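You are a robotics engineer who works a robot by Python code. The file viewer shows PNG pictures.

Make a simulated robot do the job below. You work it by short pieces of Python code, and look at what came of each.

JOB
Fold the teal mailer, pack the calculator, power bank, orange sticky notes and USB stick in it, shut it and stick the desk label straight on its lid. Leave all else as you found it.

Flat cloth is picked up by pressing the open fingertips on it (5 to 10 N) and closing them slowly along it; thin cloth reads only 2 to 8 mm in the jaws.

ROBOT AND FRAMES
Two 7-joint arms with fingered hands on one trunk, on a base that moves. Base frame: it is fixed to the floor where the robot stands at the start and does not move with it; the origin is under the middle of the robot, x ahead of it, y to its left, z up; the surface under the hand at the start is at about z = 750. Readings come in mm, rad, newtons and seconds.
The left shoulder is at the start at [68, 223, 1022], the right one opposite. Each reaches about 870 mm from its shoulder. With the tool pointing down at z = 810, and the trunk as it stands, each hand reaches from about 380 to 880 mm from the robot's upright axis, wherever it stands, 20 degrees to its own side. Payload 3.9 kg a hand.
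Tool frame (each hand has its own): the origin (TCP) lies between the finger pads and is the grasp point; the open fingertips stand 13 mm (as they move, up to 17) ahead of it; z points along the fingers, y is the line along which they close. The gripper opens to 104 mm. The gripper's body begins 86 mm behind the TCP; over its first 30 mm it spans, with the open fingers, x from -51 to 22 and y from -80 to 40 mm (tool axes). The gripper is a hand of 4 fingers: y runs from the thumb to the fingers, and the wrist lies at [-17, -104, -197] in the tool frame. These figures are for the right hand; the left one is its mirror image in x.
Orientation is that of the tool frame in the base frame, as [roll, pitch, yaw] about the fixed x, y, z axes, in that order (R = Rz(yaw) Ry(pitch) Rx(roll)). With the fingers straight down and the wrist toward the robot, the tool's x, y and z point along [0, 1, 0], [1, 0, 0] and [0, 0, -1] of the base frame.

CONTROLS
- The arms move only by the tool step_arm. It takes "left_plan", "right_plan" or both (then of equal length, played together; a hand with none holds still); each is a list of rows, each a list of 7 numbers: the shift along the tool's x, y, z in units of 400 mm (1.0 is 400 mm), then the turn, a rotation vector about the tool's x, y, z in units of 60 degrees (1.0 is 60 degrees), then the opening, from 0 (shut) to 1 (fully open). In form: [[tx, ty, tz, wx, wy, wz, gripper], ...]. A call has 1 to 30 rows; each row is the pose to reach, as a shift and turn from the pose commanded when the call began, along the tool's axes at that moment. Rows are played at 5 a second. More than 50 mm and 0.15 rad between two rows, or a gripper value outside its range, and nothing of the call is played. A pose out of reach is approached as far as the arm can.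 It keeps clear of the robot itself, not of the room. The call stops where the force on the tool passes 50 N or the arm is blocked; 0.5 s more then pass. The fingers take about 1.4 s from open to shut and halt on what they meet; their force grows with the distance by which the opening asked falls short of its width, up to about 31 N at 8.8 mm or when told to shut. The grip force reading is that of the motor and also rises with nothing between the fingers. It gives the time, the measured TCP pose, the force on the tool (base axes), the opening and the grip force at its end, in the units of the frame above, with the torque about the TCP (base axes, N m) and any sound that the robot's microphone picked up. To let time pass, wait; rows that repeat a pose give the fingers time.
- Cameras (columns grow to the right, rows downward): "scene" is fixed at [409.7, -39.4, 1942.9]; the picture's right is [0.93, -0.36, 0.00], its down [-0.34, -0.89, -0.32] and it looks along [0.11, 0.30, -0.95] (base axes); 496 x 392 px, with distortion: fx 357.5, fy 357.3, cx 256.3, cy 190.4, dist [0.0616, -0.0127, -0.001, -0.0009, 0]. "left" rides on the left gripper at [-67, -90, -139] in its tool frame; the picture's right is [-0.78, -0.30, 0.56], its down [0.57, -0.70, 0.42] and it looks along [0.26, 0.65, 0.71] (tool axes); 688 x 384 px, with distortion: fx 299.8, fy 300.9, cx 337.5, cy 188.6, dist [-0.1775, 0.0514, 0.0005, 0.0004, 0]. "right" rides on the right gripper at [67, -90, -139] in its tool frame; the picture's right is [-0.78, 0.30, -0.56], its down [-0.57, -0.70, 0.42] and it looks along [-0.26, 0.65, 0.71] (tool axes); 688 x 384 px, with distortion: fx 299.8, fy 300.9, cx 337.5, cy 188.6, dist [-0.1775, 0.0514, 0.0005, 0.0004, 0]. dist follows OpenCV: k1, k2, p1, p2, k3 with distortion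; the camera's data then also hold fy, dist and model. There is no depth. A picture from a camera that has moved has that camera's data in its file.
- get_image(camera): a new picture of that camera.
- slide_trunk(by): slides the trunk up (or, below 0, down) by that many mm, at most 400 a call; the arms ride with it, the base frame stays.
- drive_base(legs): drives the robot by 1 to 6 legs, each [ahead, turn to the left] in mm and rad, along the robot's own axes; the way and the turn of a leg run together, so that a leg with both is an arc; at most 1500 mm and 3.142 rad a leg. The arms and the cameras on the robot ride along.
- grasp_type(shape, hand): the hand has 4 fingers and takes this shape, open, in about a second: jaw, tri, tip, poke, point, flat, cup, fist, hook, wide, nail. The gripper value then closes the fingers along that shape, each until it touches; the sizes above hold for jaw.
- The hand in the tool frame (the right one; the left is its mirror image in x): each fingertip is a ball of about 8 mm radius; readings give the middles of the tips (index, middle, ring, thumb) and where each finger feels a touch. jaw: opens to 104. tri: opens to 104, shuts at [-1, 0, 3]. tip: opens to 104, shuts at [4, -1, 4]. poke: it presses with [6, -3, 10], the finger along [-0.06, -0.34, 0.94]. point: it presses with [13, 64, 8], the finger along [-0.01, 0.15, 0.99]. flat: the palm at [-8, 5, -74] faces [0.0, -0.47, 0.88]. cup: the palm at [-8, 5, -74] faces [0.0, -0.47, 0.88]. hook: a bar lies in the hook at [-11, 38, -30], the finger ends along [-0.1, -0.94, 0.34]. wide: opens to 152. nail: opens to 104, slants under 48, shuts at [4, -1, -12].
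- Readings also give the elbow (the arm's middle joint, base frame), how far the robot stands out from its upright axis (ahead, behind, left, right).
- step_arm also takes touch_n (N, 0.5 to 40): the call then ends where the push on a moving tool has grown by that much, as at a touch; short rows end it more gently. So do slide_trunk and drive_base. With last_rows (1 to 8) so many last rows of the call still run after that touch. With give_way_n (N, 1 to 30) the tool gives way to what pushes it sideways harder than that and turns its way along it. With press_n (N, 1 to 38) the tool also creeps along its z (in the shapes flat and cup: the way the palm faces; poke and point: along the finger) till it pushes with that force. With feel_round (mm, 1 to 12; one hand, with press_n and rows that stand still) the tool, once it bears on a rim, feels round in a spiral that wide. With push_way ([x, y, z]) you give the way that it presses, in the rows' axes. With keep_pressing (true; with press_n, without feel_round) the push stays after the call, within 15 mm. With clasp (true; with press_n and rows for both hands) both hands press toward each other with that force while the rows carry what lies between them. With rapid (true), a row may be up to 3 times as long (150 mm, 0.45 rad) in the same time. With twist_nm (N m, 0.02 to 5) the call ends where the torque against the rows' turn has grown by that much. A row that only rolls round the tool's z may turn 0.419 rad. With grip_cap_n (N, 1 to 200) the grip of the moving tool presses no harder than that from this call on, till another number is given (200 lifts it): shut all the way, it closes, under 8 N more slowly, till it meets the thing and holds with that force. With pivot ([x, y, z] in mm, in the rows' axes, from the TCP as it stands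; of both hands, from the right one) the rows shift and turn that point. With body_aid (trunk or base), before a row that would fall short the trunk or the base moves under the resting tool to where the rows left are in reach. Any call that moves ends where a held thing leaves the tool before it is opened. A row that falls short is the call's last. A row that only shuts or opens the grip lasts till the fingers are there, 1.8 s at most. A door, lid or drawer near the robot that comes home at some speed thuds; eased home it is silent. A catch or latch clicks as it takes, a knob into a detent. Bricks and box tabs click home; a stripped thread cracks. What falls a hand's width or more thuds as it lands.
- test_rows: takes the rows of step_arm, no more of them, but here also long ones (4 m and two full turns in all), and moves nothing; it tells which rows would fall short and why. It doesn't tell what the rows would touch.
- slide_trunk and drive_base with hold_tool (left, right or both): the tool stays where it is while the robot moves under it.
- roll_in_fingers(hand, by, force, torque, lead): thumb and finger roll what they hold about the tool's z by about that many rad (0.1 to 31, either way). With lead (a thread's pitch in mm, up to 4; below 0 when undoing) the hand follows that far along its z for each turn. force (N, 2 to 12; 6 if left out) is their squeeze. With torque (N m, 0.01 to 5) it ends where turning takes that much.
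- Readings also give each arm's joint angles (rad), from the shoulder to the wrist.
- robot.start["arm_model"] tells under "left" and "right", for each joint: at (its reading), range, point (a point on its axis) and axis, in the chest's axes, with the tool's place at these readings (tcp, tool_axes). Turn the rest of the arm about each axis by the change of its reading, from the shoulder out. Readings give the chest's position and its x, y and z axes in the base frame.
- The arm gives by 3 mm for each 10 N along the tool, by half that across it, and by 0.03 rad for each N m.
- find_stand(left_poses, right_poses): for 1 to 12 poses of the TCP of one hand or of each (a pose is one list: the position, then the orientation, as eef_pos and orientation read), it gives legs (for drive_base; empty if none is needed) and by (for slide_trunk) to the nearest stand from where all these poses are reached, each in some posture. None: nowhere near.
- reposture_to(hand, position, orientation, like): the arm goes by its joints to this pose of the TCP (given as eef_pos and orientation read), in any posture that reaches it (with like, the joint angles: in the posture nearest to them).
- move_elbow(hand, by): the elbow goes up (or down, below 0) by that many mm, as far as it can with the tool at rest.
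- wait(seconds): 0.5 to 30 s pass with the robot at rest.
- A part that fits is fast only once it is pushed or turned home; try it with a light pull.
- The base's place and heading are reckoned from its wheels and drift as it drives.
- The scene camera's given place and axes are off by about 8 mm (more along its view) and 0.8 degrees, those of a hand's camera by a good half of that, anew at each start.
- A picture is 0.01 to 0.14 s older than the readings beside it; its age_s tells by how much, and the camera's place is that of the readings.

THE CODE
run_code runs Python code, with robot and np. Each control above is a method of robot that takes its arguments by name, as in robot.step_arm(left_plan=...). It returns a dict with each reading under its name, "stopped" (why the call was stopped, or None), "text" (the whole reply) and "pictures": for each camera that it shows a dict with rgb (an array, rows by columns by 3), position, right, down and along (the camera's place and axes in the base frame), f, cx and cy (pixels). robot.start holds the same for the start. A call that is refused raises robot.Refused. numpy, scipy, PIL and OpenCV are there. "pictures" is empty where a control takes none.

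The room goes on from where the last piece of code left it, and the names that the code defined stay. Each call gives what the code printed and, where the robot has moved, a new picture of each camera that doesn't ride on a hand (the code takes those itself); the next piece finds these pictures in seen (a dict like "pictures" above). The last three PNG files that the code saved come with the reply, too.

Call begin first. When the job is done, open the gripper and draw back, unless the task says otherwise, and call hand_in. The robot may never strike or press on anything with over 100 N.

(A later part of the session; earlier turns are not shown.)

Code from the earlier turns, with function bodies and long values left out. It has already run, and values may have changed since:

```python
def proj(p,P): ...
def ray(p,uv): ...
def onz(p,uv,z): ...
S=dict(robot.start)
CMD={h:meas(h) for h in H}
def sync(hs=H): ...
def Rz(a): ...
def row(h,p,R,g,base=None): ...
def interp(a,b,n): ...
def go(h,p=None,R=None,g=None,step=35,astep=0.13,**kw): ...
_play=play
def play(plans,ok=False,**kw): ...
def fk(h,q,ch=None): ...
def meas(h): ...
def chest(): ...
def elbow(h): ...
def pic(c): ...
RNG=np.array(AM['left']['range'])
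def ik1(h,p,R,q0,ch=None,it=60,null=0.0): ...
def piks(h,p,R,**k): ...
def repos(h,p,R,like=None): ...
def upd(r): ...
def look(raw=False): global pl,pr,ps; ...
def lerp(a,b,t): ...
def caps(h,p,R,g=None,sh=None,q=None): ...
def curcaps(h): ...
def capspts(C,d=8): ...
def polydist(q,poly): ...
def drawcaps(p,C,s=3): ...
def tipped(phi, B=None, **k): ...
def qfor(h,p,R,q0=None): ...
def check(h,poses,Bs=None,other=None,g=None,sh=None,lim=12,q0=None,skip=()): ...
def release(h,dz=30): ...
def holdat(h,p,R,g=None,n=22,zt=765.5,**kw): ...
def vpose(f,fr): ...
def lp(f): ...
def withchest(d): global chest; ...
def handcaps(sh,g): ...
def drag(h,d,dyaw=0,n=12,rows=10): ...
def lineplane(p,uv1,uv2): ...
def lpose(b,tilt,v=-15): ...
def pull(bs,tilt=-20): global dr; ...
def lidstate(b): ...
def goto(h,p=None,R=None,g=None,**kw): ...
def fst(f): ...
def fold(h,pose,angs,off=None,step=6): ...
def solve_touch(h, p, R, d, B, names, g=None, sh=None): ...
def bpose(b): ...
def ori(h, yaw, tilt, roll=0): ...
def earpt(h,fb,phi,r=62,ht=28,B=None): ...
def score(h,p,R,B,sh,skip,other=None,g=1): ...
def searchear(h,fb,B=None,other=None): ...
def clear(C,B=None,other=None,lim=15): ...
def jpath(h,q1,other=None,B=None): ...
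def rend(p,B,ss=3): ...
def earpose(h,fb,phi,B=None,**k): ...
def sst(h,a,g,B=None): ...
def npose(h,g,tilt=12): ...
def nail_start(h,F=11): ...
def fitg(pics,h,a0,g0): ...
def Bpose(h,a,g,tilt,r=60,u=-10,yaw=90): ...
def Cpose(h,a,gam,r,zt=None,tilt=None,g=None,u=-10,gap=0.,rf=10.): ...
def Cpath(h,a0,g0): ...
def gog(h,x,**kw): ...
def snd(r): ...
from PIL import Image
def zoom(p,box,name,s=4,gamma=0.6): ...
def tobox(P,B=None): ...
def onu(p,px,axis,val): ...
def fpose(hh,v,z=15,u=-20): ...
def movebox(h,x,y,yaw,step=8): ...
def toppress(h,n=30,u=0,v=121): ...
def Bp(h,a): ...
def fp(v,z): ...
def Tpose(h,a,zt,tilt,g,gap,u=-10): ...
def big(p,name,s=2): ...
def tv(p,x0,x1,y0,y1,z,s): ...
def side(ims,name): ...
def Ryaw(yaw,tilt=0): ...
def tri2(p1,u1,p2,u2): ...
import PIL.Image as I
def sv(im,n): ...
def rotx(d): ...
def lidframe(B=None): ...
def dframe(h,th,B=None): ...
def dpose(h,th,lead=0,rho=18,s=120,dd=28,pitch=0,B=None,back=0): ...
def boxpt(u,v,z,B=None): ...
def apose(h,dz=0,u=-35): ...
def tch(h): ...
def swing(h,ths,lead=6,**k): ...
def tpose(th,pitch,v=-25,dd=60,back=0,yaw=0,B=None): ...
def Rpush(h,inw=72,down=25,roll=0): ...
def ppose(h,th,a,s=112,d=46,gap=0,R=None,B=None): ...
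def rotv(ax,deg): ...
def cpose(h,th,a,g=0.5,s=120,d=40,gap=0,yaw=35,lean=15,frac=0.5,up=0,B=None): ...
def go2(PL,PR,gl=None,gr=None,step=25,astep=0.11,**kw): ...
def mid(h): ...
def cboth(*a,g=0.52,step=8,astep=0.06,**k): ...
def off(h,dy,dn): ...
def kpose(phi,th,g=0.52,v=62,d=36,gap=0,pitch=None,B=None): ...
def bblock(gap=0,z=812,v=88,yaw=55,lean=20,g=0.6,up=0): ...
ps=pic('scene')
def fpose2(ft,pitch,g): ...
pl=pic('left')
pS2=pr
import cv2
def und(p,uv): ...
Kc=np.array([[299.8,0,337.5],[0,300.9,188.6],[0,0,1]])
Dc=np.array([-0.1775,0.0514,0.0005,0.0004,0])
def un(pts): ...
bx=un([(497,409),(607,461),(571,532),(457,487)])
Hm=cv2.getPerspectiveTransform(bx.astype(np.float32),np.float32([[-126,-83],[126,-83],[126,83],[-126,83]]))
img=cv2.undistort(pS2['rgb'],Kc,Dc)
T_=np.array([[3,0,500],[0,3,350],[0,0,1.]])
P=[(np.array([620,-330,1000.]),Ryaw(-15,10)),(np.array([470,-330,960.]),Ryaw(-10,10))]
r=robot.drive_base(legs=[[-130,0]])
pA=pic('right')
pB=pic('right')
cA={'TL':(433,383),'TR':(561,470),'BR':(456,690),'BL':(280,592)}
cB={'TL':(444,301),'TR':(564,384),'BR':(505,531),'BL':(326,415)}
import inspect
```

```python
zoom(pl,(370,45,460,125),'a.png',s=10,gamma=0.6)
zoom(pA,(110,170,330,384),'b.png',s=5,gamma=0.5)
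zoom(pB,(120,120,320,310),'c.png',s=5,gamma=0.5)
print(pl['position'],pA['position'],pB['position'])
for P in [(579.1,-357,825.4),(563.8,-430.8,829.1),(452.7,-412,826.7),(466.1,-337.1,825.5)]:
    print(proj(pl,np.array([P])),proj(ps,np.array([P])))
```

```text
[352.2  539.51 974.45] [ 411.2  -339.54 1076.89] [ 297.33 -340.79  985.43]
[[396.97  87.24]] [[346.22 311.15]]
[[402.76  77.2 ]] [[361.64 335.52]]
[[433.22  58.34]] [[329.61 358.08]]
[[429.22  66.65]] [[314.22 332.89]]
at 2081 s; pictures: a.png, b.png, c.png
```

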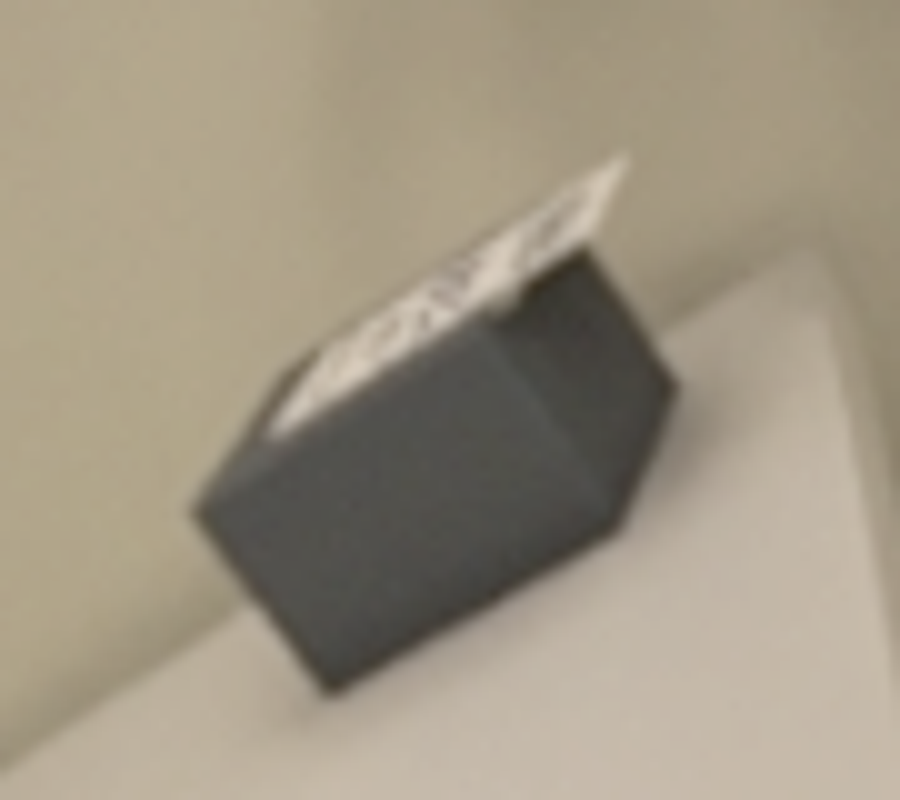

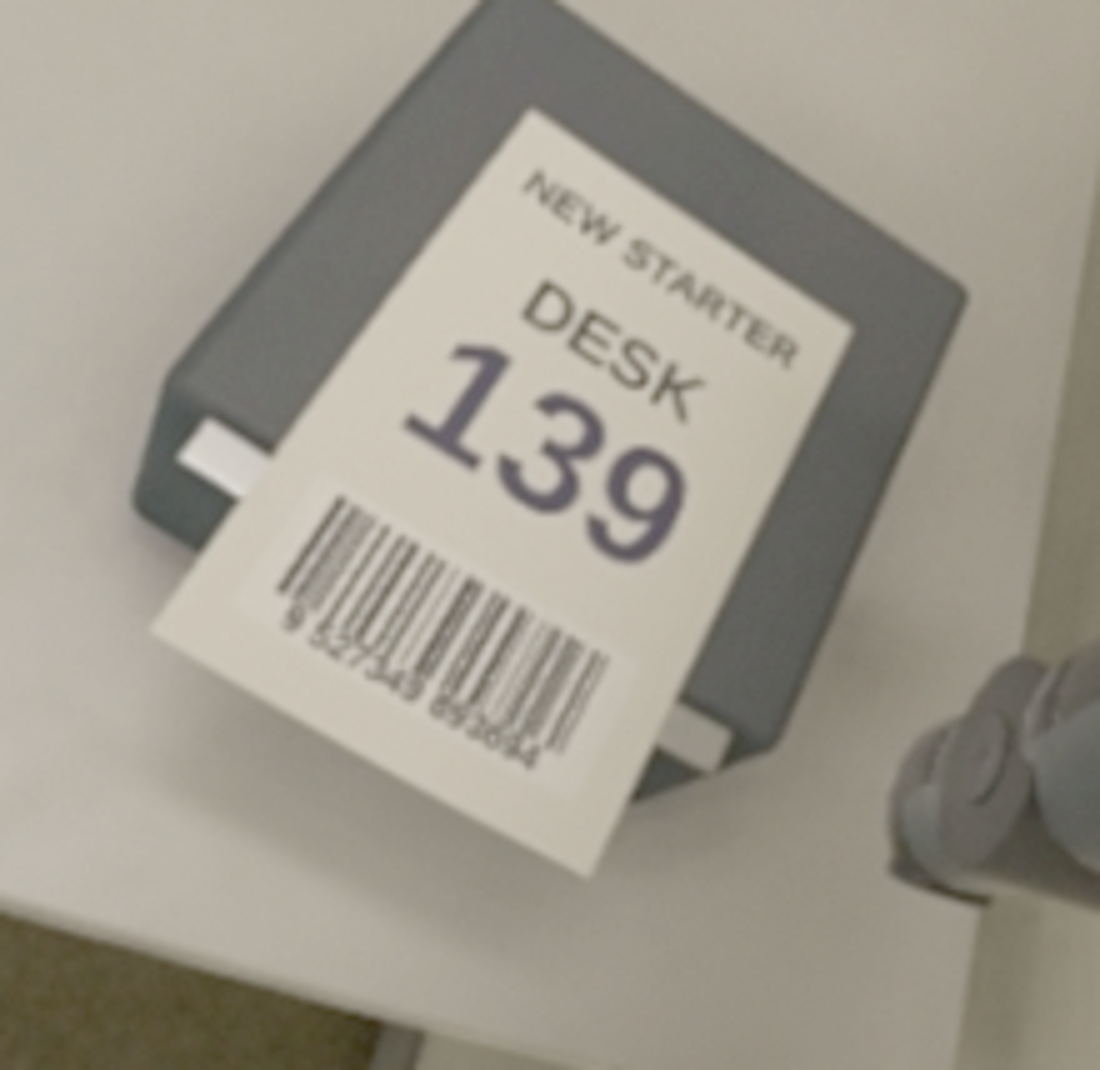

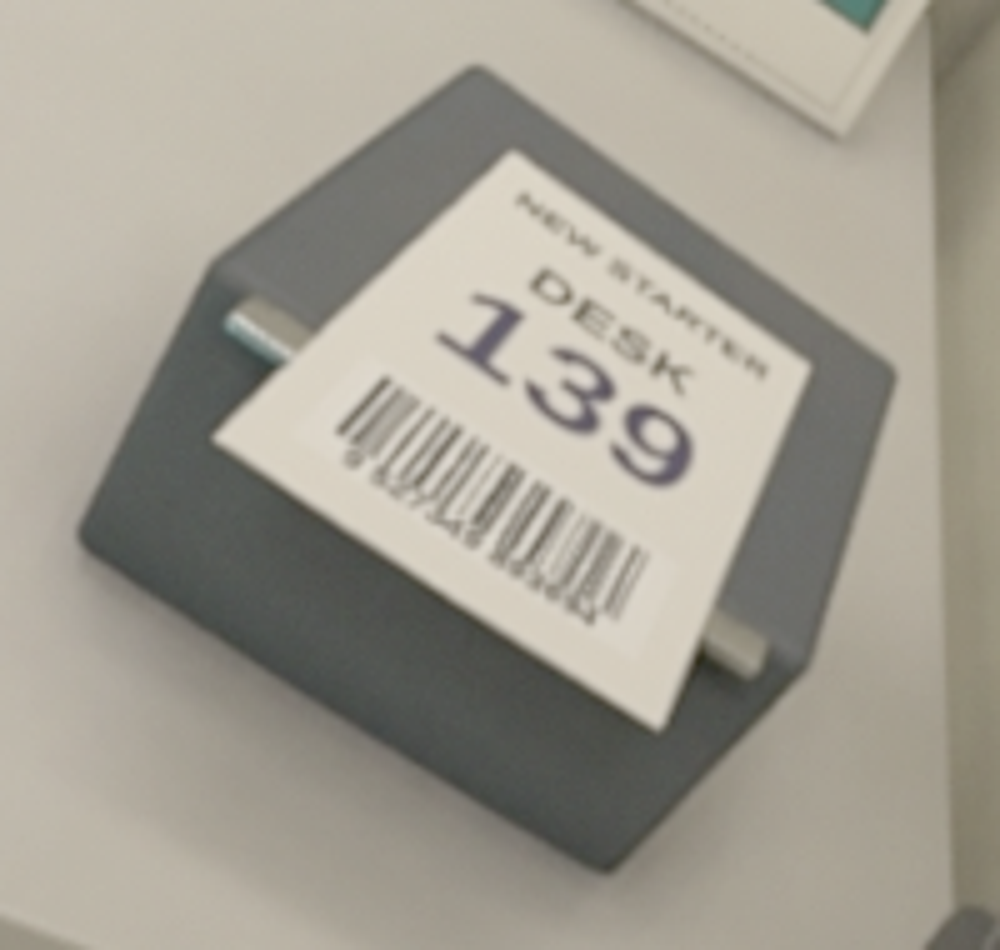

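```python
A=lambda u,v:np.array([110+u/5-0.5,170+v/5-0.5]); Bq=lambda u,v:np.array([120+u/5-0.5,120+v/5-0.5])
pts={'fl':((170,380),(212,268)),'fr':((775,745),(808,668)),'br':((967,295),(897,375)),'barL':((178,460),(228,315)),'barR':((715,772),(755,668)),'botL':((135,505),(80,540)),
'TL':((530,106),(513,147)),'TR':((856,326),(812,362)),'BR':((590,880),(661,733)),'BL':((150,630),(210,438))}
LP={}
for k,(a,b) in pts.items():
    LP[k]=tri2(pA,A(*a),pB,Bq(*b)); print(k,LP[k])
print(onz(pB,[Bq(80,540),Bq(608,873)],750))
for z in (820,824,826,828,830):
    a=onz(pA,[A(*pts[k][0]) for k in('TL','TR','BR','BL')],z); b=onz(pB,[Bq(*pts[k][1]) for k in('TL','TR','BR','BL')],z)
    print(z,[np.linalg.norm(a[i]-a[(i+1)%4]).round(1) for i in range(4)],[np.linalg.norm(b[i]-b[(i+1)%4]).round(1) for i in range(4)],a.mean(0).round(1),b.mean(0).round(1))
print(S['text'])
```

```text
fl (array([ 503.9, -322.4,  821.6]), 0.3)
fr (array([ 482.7, -437.8,  823.9]), 0.1)
br (array([ 585.5, -455.5,  825. ]), 0.3)
barL (array([ 491.4, -329.1,  825.2]), 0.5)
barR (array([ 474.7, -427.1,  825.9]), 0.6)
botL (array([ 503.1, -323.3,  752.7]), 0.1)
TL (array([ 577.9, -355.9,  827.8]), 0.4)
TR (array([ 564.4, -430.9,  828.8]), 0.6)
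BR (array([ 452.4, -411.8,  826.2]), 0.1)
BL (array([ 466.4, -336.4,  824.8]), 0.5)
[[ 505.46 -323.08  750.  ]
 [ 485.91 -439.03  750.  ]]
820 [np.float64(79.2), np.float64(118.4), np.float64(78.2), np.float64(117.3)] [np.float64(80.0), np.float64(122.7), np.float64(79.8), np.float64(122.0)] [ 518.4 -385.5  820. ] [ 525.2 -385.4  820. ]
824 [np.float64(77.9), np.float64(116.5), np.float64(77.0), np.float64(115.5)] [np.float64(78.1), np.float64(119.7), np.float64(77.9), np.float64(119.0)] [ 516.8 -384.8  824. ] [ 519.7 -384.3  824. ]
826 [np.float64(77.3), np.float64(115.6), np.float64(76.4), np.float64(114.5)] [np.float64(77.1), np.float64(118.2), np.float64(76.9), np.float64(117.5)] [ 515.9 -384.5  826. ] [ 516.9 -383.8  826. ]
828 [np.float64(76.7), np.float64(114.7), np.float64(75.8), np.float64(113.6)] [np.float64(76.1), np.float64(116.7), np.float64(75.9), np.float64(116.1)] [ 515.1 -384.1  828. ] [ 514.2 -383.3  828. ]
830 [np.float64(76.1), np.float64(113.8), np.float64(75.2), np.float64(112.7)] [np.float64(75.2), np.float64(115.2), np.float64(75.0), np.float64(114.6)] [ 514.3 -383.7  830. ] [ 511.4 -382.7  830. ]
t: 2081.5
left_eef_pos: [279.9, 558.8, 901.7]
left_orientation: [2.617, -0.001, 0.687]
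left_wrist_force: [-0.2, 0.8, -0.4]
left_ft_torque: [-0.01, 0.02, 0.03]
left_grip_width: 63.4
left_gripper_force: 0.0
left_shape: jaw
left_fingertips: [[-10.1, 39.3, 4.0], [11.1, 39.2, 4.9], [32.5, 38.6, 1.3], [0.6, -40.1, 3.2]]
left_joint angles: [1.459, 1.557, -1.768, 1.466, 0.038, 1.056, 1.375]
left_elbow: [-157.0, 613.2, 1075.9]
right_eef_pos: [542.8, -253.4, 900.7]
right_orientation: [2.703, 0.003, 1.756]
right_wrist_force: [0.1, 0.8, -0.1]
right_ft_torque: [-0.04, 0.0, -0.03]
right_grip_width: 81.7
right_gripper_force: 0.0
right_shape: jaw
right_fingertips: [[10.9, 49.1, 4.0], [-11.1, 48.9, 4.1], [-33.9, 49.4, 0.5], [0.2, -51.6, 3.3]]
right_joint angles: [1.0, 2.196, -1.449, 1.934, 0.843, -0.086, 1.119]
right_elbow: [30.7, -340.7, 1125.8]
right joints allow a turn about the tool's z of: [2.618, 0.0]
trunk travel left (down, up): [-448.0, 492.0]
robot x, y, heading: [-174.1, 93.3, 0.373]
stands out: [647.0, 235.0, 550.0, 641.0]
chest position: [-174.1, 95.6, 994.4]
chest axes: [[0.9312, 0.3645, -0.0005], [-0.3645, 0.9312, -0.0003], [0.0004, 0.0005, 1.0]]
stops so far: 2
at 2081 s; pictures: none, as the robot has not moved
```

```python
print(RNG)
LYAW=-9.8; LF=np.array([459.4,-374.2,826.0]); LD=Rz(LYAW)@np.array([1.,0,0])
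print('pre'); o=piks('right',LF-60*LD,Ryaw(LYAW,88),n=30)
print('pick'); o=piks('right',LF+8*LD,Ryaw(LYAW,88),n=30)
print('place'); o=piks('right',(590,161,862),Ryaw(0,72),n=30)
withchest(np.array([130,0,0])); print('place +130'); o=piks('right',(590,161,862),Ryaw(0,72),n=30); withchest(np.zeros(3))
```

```text
[[-1.15  2.97]
 [-0.4   2.57]
 [-2.57  2.57]
 [ 0.03  2.51]
 [-2.86  2.86]
 [-2.01  2.01]
 [-3.    3.  ]]
pre
[-0.33  0.5   0.23  1.81  0.56  0.6  -0.01] m 0.70 elb [-124. -215.  750.] wr [ 200. -346.  729.]
[-0.21  0.26  0.39  1.72  0.01  0.59  0.38] m 0.66 elb [ -91. -158.  719.] wr [ 200. -346.  729.]
[-0.45  1.02 -0.01  1.88  1.29  0.92 -0.4 ] m 0.63 elb [-128. -316.  853.] wr [ 200. -346.  729.]
[ 0.3   1.69 -1.16  1.92  1.86  1.57 -0.4 ] m 0.43 elb [ -11. -359. 1010.] wr [ 200. -346.  729.]
[ 0.21 -0.17  1.15  1.92  1.88 -0.92 -1.69] m 0.23 elb [ 16. -47. 713.] wr [ 200. -347.  729.]
[-0.38  0.75  0.33  1.58 -2.5  -0.74 -2.91] m 0.09 elb [-129. -275.  799.] wr [ 200. -347.  728.]
[ 2.97  2.29  2.53  1.79  1.64  1.41 -0.38] m 0.00 elb [ -48. -345.  980.] wr [ 200. -347.  728.]
pick
[-0.12  0.59  0.15  1.61  0.67  0.61 -0.08] m 0.90 elb [ -61. -238.  756.] wr [ 267. -358.  729.]
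[-0.17  1.02 -0.13  1.68  1.31  0.88 -0.38] m 0.84 elb [ -65. -317.  839.] wr [ 267. -358.  729.]
[-0.01  0.34  0.36  1.5   0.05  0.59  0.33] m 0.74 elb [ -30. -177.  725.] wr [ 267. -358.  729.]
[ 0.39  1.54 -1.1   1.71  1.85  1.41 -0.38] m 0.60 elb [  14. -354.  974.] wr [ 267. -358.  729.]
[ 0.17  0.11  0.67  1.4  -0.57  0.72  0.71] m 0.52 elb [  19. -119.  717.] wr [ 267. -358.  729.]
[ 0.42 -0.09  1.21  1.71  1.77 -0.94 -1.76] m 0.31 elb [ 74. -63. 732.] wr [ 267. -358.  729.]
[-0.14  0.85  0.17  1.35 -2.42 -0.77 -2.95] m 0.05 elb [ -61. -293.  807.] wr [ 267. -358.  728.]
place
[ 0.63  0.28 -0.76  1.35 -1.35 -0.85  1.83] m 0.68 elb [ 143. -108.  779.] wr [371. 144. 823.]
[ 0.54  0.23 -0.57  1.71  2.05  0.78 -1.84] m 0.63 elb [ 125. -101.  764.] wr [371. 144. 823.]
[ 2.11  0.08 -2.48  1.45 -2.74  1.48 -0.41] m 0.08 elb [ 210.   56. 1116.] wr [371. 144. 824.]
place +130
[ 0.32  0.32 -0.84  1.79 -1.4  -0.97  1.59] m 0.72 elb [ 192. -134.  735.] wr [371. 144. 823.]
[ 0.27  0.32 -0.71  2.15  2.01  0.94 -1.98] m 0.36 elb [ 180. -137.  731.] wr [371. 144. 823.]
[ 2.36 -0.07 -2.42  1.85 -2.46  1.72 -0.22] m 0.14 elb [ 285.  110. 1155.] wr [371. 144. 824.]
at 2081 s; pictures: none, as the robot has not moved
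```

```python
Rp=Ryaw(LYAW,88); Ppre=LF-60*LD+np.array([0,0,50])
o=piks('right',Ppre,Rp,n=30)
for q,_ in o:
    print(q.round(2),jpath('right',q,curcaps('left')))
q=np.array(S['right_joint angles'])
a=(CMD['right'][0],CMD['right'][1],0.8); b=(Ppre,Rp,0.5)
for p,R,g in interp(a,b,10):
    q,e,pts=ik1('right',p,R,q,it=30,null=0.1); print(q.round(2),round(e,1),pts[3].round(0))
```

```text
[-0.2   0.28  0.43  1.83 -0.04  0.46  0.45] m 0.68 elb [ -89. -163.  720.] wr [ 200. -346.  779.]
[-0.32  0.49  0.31  1.93  0.58  0.45 -0.01] m 0.58 elb [-123. -214.  750.] wr [ 200. -346.  779.]
[-0.48  0.9   0.19  2.    1.26  0.7  -0.42] m 0.52 elb [-145. -298.  833.] wr [ 200. -346.  779.]
[-0.06  0.1   0.61  1.74 -0.54  0.57  0.83] m 0.51 elb [ -49. -119.  708.] wr [ 200. -346.  779.]
[-0.26  1.77 -0.49  2.01  1.9   1.46 -0.41] m 0.50 elb [ -42. -359. 1034.] wr [ 200. -346.  779.]
[ 0.54  1.85 -1.36  2.04  1.94  1.56 -0.38] m 0.45 elb [ -17. -354. 1056.] wr [ 200. -346.  779.]
[ 0.13 -0.1   1.02  2.04  1.83 -0.75 -1.55] m 0.31 elb [ -3. -67. 709.] wr [ 200. -347.  779.]
[-0.4   0.74  0.44  1.71 -2.53 -0.59 -2.87] m 0.13 elb [-136. -274.  801.] wr [ 200. -347.  778.]
[ 2.96  2.08  2.53  1.92  1.8   1.46 -0.39] m 0.00 elb [ -38. -350. 1038.] wr [ 200. -346.  779.]
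[-0.2   0.28  0.43  1.83 -0.04  0.46  0.45] [(14, 'thumb2', 'dispenser'), (37, 'thumb2', 'dispenser'), (39, 'thumb2', 'dispenser')]
[-0.32  0.49  0.31  1.93  0.58  0.45 -0.01] [(20, 'thumb2', 'dispenser'), (31, 'thumb1', 'dispenser'), (34, 'thumb1', 'dispenser')]
[-0.48  0.9   0.19  2.    1.26  0.7  -0.42] [(13, 'thumb2', 'dispenser'), (28, 'thumb2', 'dispenser'), (32, 'thumb2', 'dispenser')]
[-0.06  0.1   0.61  1.74 -0.54  0.57  0.83] [(17, 'thumb2', 'dispenser'), (39, 'thumb2', 'dispenser'), (51, 'thumb2', 'dispenser')]
[-0.26  1.77 -0.49  2.01  1.9   1.46 -0.41] [(18, 'thumb2', 'dispenser'), (21, 'thumb2', 'dispenser'), (26, 'thumb2', 'dispenser')]
[ 0.54  1.85 -1.36  2.04  1.94  1.56 -0.38] [(17, 'thumb2', 'dispenser'), (19, 'thumb2', 'dispenser'), (25, 'thumb2', 'dispenser')]
[ 0.13 -0.1   1.02  2.04  1.83 -0.75 -1.55] [(15, 'thumb2', 'dispenser'), (39, 'thumb2', 'dispenser'), (58, 'thumb2', 'dispenser')]
[-0.4   0.74  0.44  1.71 -2.53 -0.59 -2.87] [(30, 'index2', 'dispenser'), (31, 'thumb2', 'dispenser'), (39, 'thumb2', 'dispenser')]
[ 2.96  2.08  2.53  1.92  1.8   1.46 -0.39] [(39, 'thumb2', 'dispenser'), (59, 'index2', 'dispenser')]
[ 1.71  2.24 -2.12  1.91  0.26 -0.08  1.47] 0.0 [-110. -340. 1074.]
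[ 2.13  2.37 -2.48  1.89 -0.06 -0.09  1.58] 0.0 [-127. -339. 1021.]
[ 2.36  2.54 -2.57  1.86 -0.36 -0.06  1.69] 50.8 [-138. -328.  967.]
[ 2.53  2.57 -2.57  1.85 -0.75  0.    1.86] 167.8 [-119. -330.  950.]
[ 2.66  2.57 -2.57  1.95 -0.86  0.02  1.67] 355.3 [-100. -332.  943.]
[ 2.74  2.57 -2.57  2.46 -0.68  0.22  0.29] 1015.3 [ -89. -332.  940.]
[ 1.8   2.19 -2.42  2.14  1.96  0.93 -0.43] 0.0 [ -97. -344. 1065.]
[ 1.28  2.02 -2.02  2.13  1.99  1.24 -0.37] 0.0 [ -52. -346. 1087.]
[ 1.    1.93 -1.81  2.09  1.98  1.43 -0.36] 0.0 [ -28. -349. 1078.]
[ 0.81  1.85 -1.64  2.04  1.94  1.58 -0.38] 0.0 [ -12. -352. 1060.]
at 2081 s; pictures: none, as the robot has not moved
```

```python
go('right',(385,-400,925),g=0.5)
Ppre=LF-85*LD+np.array([0,0,70])
o=piks('right',Ppre,Rp,n=30)
for q,_ in o:
    print(q.round(2),jpath('right',q,curcaps('left')))
```

```text
right t 2082.3 pos [ 383.4 -397.8  926.8] err [-1.6  2.2  1.8] aerr 0.004 F [0.2 0.2 0. ] w 54.3 gf 12.0 elb [-127. -305. 1145.]
[-0.25  0.25  0.46  1.93 -0.1   0.42  0.53] m 0.58 elb [-107. -156.  721.] wr [ 176. -342.  799.]
[-0.36  0.4   0.38  2.02  0.4   0.39  0.13] m 0.50 elb [-136. -194.  742.] wr [ 176. -342.  799.]
[-0.52  0.73  0.31  2.1   1.11  0.55 -0.35] m 0.41 elb [-168. -265.  806.] wr [ 176. -342.  799.]
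[ 0.08  1.96 -0.91  2.14  1.98  1.59 -0.37] m 0.38 elb [ -32. -348. 1083.] wr [ 176. -342.  799.]
[ 0.64  1.95 -1.48  2.15  1.94  1.58 -0.38] m 0.36 elb [ -35. -349. 1081.] wr [ 176. -342.  799.]
[ 0.03 -0.08  0.97  2.14  1.84 -0.69 -1.47] m 0.32 elb [-30. -72. 705.] wr [ 176. -342.  799.]
[-0.48  0.71  0.52  1.82 -2.54 -0.54 -2.84] m 0.17 elb [-161. -267.  804.] wr [ 176. -342.  799.]
[ 2.91  1.92  2.5   2.04  1.88  1.59 -0.37] m 0.06 elb [ -32. -345. 1084.] wr [ 176. -342.  799.]
[-0.25  0.25  0.46  1.93 -0.1   0.42  0.53] [(52, 'thumb2', 'dispenser'), (65, 'thumb2', 'dispenser'), (73, 'thumb2', 'dispenser')]
[-0.36  0.4   0.38  2.02  0.4   0.39  0.13] [(53, 'thumb2', 'dispenser'), (64, 'thumb2', 'dispenser'), (65, 'thumb2', 'dispenser')]
[-0.52  0.73  0.31  2.1   1.11  0.55 -0.35] [(51, 'ring2', 'dispenser'), (52, 'index2', 'dispenser'), (54, 'thumb2', 'dispenser')]
[ 0.08  1.96 -0.91  2.14  1.98  1.59 -0.37] [(45, 'thumb2', 'dispenser'), (49, 'thumb2', 'dispenser'), (53, 'thumb2', 'dispenser')]
[ 0.64  1.95 -1.48  2.15  1.94  1.58 -0.38] [(48, 'thumb2', 'dispenser'), (51, 'thumb2', 'dispenser'), (53, 'middle2', 'dispenser')]
[ 0.03 -0.08  0.97  2.14  1.84 -0.69 -1.47] [(53, 'thumb2', 'dispenser'), (65, 'thumb2', 'dispenser')]
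[-0.48  0.71  0.52  1.82 -2.54 -0.54 -2.84] [(59, 'thumb2', 'dispenser'), (61, 'index2', 'dispenser'), (65, 'thumb2', 'dispenser')]
[ 2.91  1.92  2.5   2.04  1.88  1.59 -0.37] [(65, 'thumb2', 'dispenser')]
at 2082 s; pictures: scene
```

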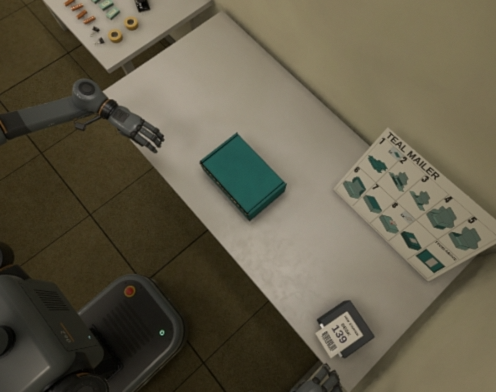

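```python
repos('right',Ppre,Rp,[-0.45,0.65,0.33,2.08,0.95,0.5,-0.25])
look(True)
```

```text
Traceback (most recent call last):
  File "code247", line 2, in <module>
    repos('right',Ppre,Rp,[-0.45,0.65,0.33,2.08,0.95,0.5,-0.25])
    ~~~~~^^^^^^^^^^^^^^^^^^^^^^^^^^^^^^^^^^^^^^^^^^^^^^^^^^^^^^^
  File "code16", line 4, in repos
    r=upd(robot.reposture_to(hand=h,position=[float(x) for x in RT@np.array(p,float)],orientation=[float(x) for x in R2rpy(RT@R)],**kw))
          ~~~~~~~~~~~~~~~~~~^^^^^^^^^^^^^^^^^^^^^^^^^^^^^^^^^^^^^^^^^^^^^^^^^^^^^^^^^^^^^^^^^^^^^^^^^^^^^^^^^^^^^^^^^^^^^^^^^^^^^^^^^^^
Refused: it found no way there; nothing moved
at 2082 s; pictures: scene
```

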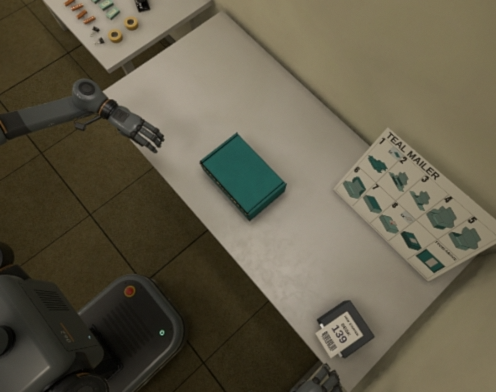

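```python
q0=np.array(S['right_joint angles']); print(q0)
for q1 in ([-0.45,0.65,0.33,2.08,0.95,0.5,-0.25],[0.64,1.95,-1.48,2.15,1.94,1.58,-0.38],[0.08,1.96,-0.91,2.14,1.98,1.59,-0.37]):
    print([fk('right',q0+(np.array(q1)-q0)*t)[0].round(0).tolist() for t in np.linspace(0,1,6)])
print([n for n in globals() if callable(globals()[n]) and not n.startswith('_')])
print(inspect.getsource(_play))
```

```text
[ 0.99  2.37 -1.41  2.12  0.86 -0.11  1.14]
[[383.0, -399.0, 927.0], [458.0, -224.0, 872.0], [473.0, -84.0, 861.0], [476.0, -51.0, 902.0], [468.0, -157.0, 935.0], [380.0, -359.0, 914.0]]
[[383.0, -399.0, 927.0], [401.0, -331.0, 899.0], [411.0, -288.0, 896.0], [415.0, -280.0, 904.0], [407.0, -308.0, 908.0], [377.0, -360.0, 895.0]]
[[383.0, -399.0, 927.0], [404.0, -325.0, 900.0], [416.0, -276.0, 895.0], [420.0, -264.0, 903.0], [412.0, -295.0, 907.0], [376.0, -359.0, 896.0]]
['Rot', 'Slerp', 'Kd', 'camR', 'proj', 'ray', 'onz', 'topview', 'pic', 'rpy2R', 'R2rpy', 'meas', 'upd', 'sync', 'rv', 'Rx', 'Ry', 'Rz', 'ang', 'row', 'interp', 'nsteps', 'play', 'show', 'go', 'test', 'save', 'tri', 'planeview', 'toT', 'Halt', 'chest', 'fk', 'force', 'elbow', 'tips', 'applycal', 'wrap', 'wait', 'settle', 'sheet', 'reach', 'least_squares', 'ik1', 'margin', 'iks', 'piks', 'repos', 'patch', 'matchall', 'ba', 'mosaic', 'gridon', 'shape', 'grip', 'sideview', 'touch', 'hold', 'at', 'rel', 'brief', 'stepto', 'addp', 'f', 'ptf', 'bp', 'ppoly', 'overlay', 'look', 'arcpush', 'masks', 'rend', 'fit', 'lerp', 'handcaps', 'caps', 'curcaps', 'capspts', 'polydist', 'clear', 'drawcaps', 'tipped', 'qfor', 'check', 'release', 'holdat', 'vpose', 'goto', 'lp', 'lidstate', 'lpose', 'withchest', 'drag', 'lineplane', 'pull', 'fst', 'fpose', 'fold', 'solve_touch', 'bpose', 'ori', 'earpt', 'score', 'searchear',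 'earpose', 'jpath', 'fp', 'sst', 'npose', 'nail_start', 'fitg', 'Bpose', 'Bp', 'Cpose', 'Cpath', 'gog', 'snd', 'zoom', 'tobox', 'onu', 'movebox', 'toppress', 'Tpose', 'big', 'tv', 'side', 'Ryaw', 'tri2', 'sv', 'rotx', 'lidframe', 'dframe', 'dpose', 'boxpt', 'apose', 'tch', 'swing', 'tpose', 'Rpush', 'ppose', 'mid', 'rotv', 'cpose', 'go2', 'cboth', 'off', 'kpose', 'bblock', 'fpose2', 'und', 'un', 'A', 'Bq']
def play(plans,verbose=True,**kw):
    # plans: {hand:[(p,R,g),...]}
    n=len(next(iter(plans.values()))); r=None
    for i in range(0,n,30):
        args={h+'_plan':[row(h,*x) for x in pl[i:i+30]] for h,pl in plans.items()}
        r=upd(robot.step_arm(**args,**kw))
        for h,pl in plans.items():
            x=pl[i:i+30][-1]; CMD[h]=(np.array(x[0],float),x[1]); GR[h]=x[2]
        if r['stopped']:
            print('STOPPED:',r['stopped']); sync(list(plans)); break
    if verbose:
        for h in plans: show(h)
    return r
at 2082 s; pictures: none, as the robot has not moved
```

```python
repos('right',Ppre,Rp,[0.64,1.95,-1.48,2.15,1.94,1.58,-0.38])
look(True)
```

```text
Traceback (most recent call last):
  File "code249", line 2, in <module>
    repos('right',Ppre,Rp,[0.64,1.95,-1.48,2.15,1.94,1.58,-0.38])
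    ~~~~~^^^^^^^^^^^^^^^^^^^^^^^^^^^^^^^^^^^^^^^^^^^^^^^^^^^^^^^^
  File "code16", line 4, in repos
    r=upd(robot.reposture_to(hand=h,position=[float(x) for x in RT@np.array(p,float)],orientation=[float(x) for x in R2rpy(RT@R)],**kw))
          ~~~~~~~~~~~~~~~~~~^^^^^^^^^^^^^^^^^^^^^^^^^^^^^^^^^^^^^^^^^^^^^^^^^^^^^^^^^^^^^^^^^^^^^^^^^^^^^^^^^^^^^^^^^^^^^^^^^^^^^^^^^^^
Refused: it found no way there; nothing moved
at 2082 s; pictures: scene
```

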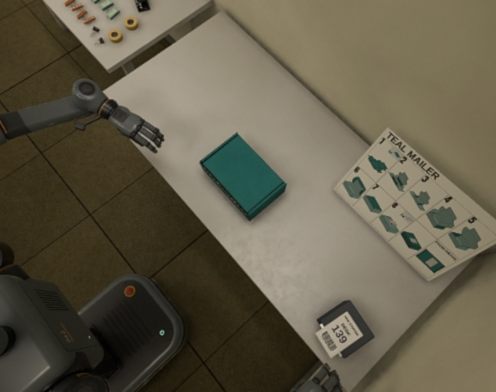

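```python
q1=np.array([0.64,1.95,-1.48,2.15,1.94,1.58,-0.38])
rows_=[]
for t in np.linspace(0,1,17)[1:]:
    P,R,_,_=fk('right',q0+(q1-q0)*t); rows_.append((P+np.array([-20*np.sin(np.pi*t),0,15*np.sin(np.pi*t)]),R,0.5))
rows_[-1]=(Ppre,Rp,0.5)
print(robot.test_rows(right_plan=[row('right',*x) for x in rows_])['text'])
```

```text
every row is in reach
right fingertips at the last pose, as now bent (base frame): [[479.0, -195.0, 932.0], [483.0, -216.0, 936.0], [483.0, -238.0, 933.0], [478.0, -205.0, 866.0]]
at 2082 s; pictures: scene
```

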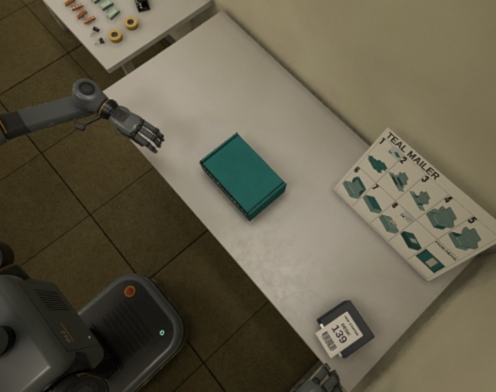

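```python
for i in range(0,16,4):
    play({'right':rows_[i:i+4]}); print(S['right_joint angles'])
    if elbow('right')[1]<-440: print('elbow near wall'); break
look(True)
```

```text
right t 2083.7 pos [ 387.5 -316.   909.1] err [-2.   1.2  2.7] aerr 0.006 F [-0.1  0.1 -0.6] w 52.4 gf 0.1 elb [-122. -318. 1130.]
[1.075, 2.323, -1.587, 2.154, 0.92, 0.309, 0.92]
right t 2085.0 pos [ 390.4 -278.2  916.7] err [-3.2  1.1  2.3] aerr 0.004 F [-0.2 -0.  -0.5] w 52.4 gf 0.1 elb [-116. -332. 1105.]
[1.307, 2.264, -1.887, 2.187, 1.187, 0.635, 0.483]
right t 2086.2 pos [ 395.4 -298.   920.8] err [-0.9 -0.   2.2] aerr 0.007 F [-0.9 -0.  -0.5] w 52.4 gf 0.1 elb [ -88. -342. 1091.]
[1.374, 2.15, -2.079, 2.182, 1.529, 1.059, 0.021]
right t 2087.5 pos [ 373.  -358.5  895.1] err [-2.7  1.2 -0.9] aerr 0.003 F [ 0.2  0.2 -0.2] w 52.4 gf 0.0 elb [ -37. -349. 1080.]
[1.344, 1.962, -2.208, 2.143, 1.874, 1.573, -0.379]
at 2087 s; pictures: scene, a.png, b.png, c.png
```

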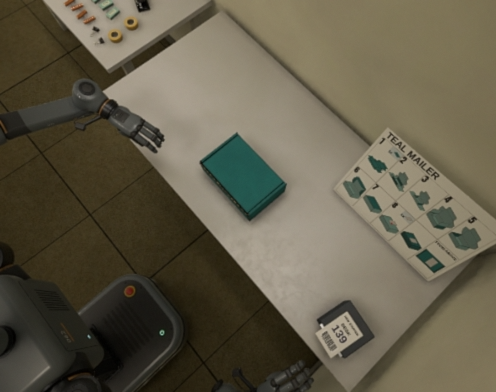

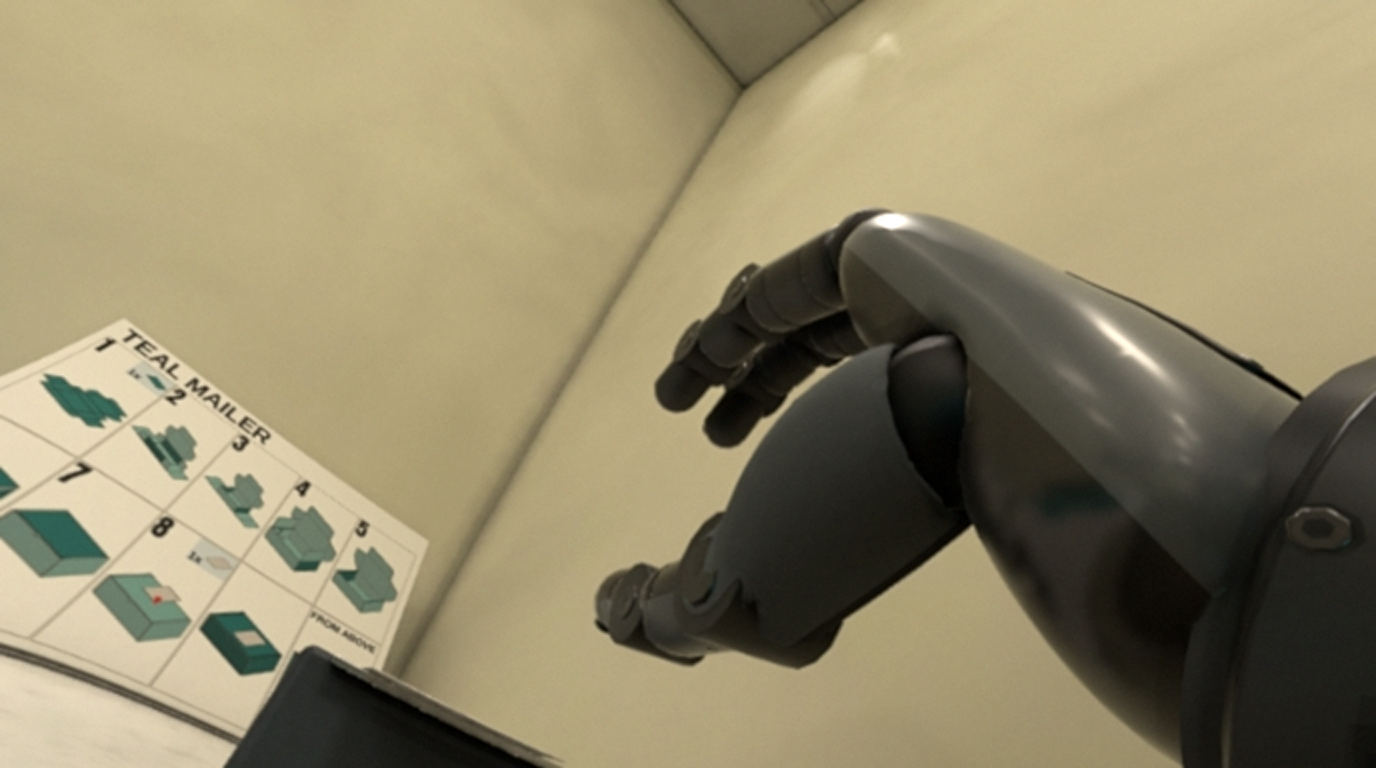

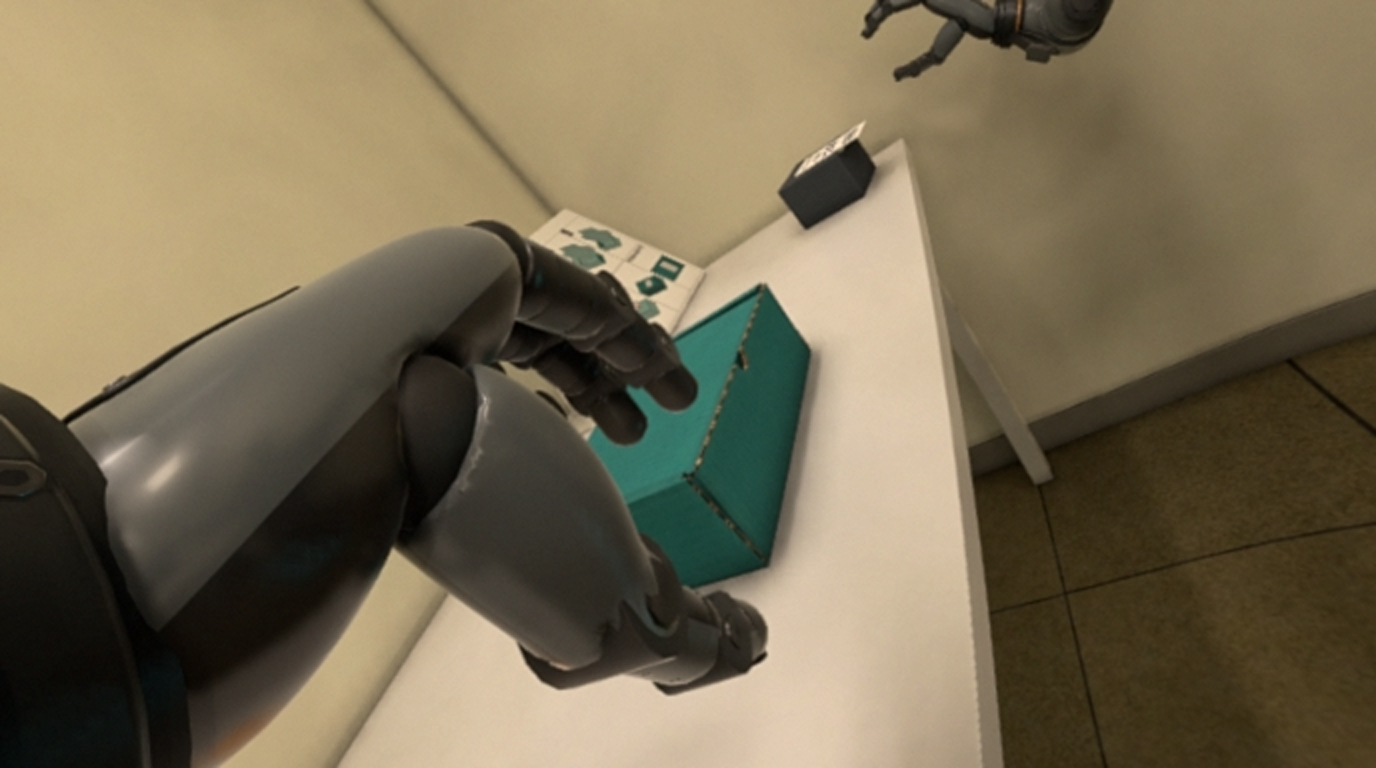

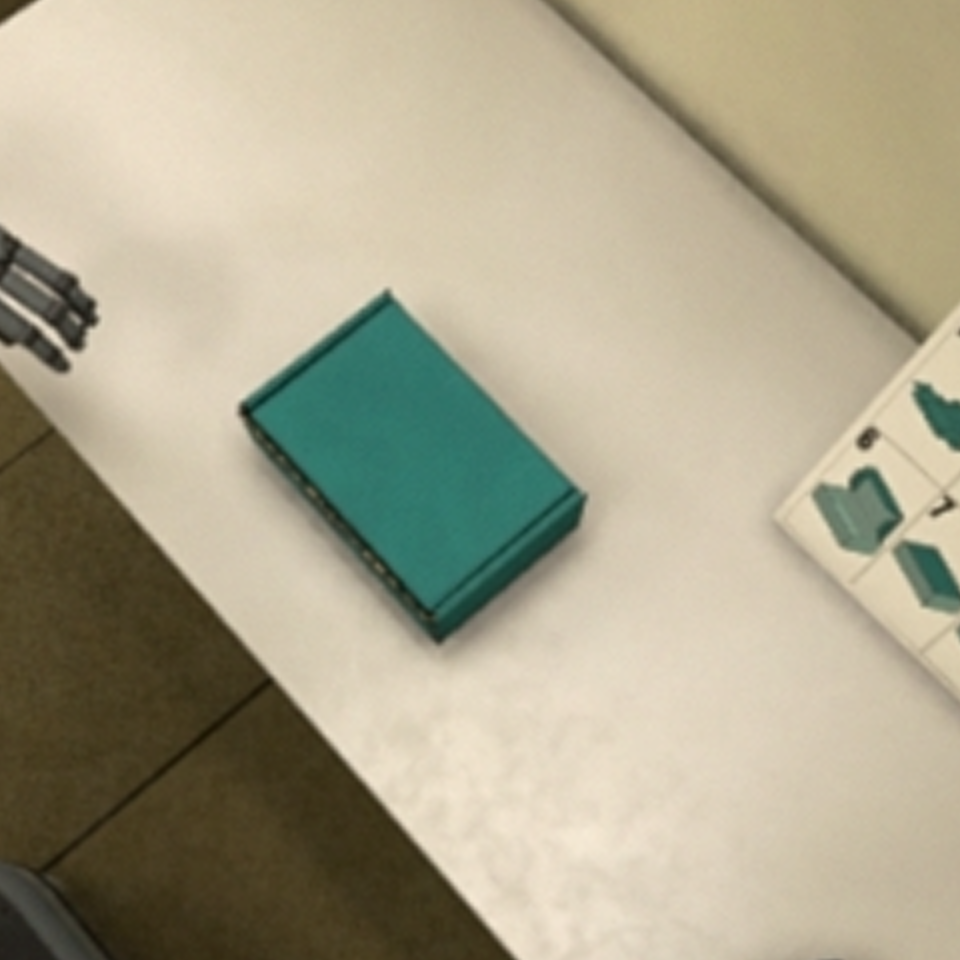

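```python
upd(robot.move_elbow(hand='right',by=-200)); print(S['right_joint angles'],elbow('right'))
go('right',LF-70*LD+np.array([0,0,45]),Rp); pC=pic('right')
go('right',LF-45*LD+np.array([0,0,2]),Rp); pD=pic('right'); print(S['right_joint angles'])
def mark(p,P,name,box=None,s=3,gamma=0.6):
    a=(np.clip(p['rgb']/255.,0,1)**gamma*255).astype(np.uint8)
    if box is None: box=(0,0,a.shape[1],a.shape[0])
    x0,y0,x1,y1=box
    im=cv2.resize(a[y0:y1,x0:x1],None,fx=s,fy=s,interpolation=cv2.INTER_CUBIC)
    for u,v in proj(p,np.array(P)):
        cv2.circle(im,(int((u-x0+0.5)*s),int((v-y0+0.5)*s)),4,(255,0,0),1)
    Image.fromarray(im).save(name)
LC=np.array([LP[k][0] for k in('TL','TR','BR','BL')])
mark(pC,LC,'a.png',(100,200,450,384),4); mark(pD,LC,'b.png',(100,150,450,384),4)
print(pC['position'],pD['position'])
```

```text
[1.346, 1.963, -2.206, 2.145, 1.874, 1.571, -0.377] [ -42.02 -349.09 1078.1 ]
right t 2088.6 pos [ 388.1 -362.6  871.3] err [-2.3 -0.3  0.3] aerr 0.004 F [ 0.6 -0.4  0.2] w 52.4 gf 0.0 elb [  -5. -348. 1068.]
right t 2089.5 pos [ 414.6 -365.2  829.4] err [-0.4  1.3  1.4] aerr 0.006 F [ 0.3  0.8 -0.5] w 52.4 gf 0.0 elb [  45. -343. 1041.]
[1.131, 1.639, -2.087, 1.868, 1.984, 1.719, -0.325]
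[ 264.58 -275.29  789.98] [ 290.07 -279.91  746.8 ]
at 2089 s; pictures: scene, a.png, b.png
```

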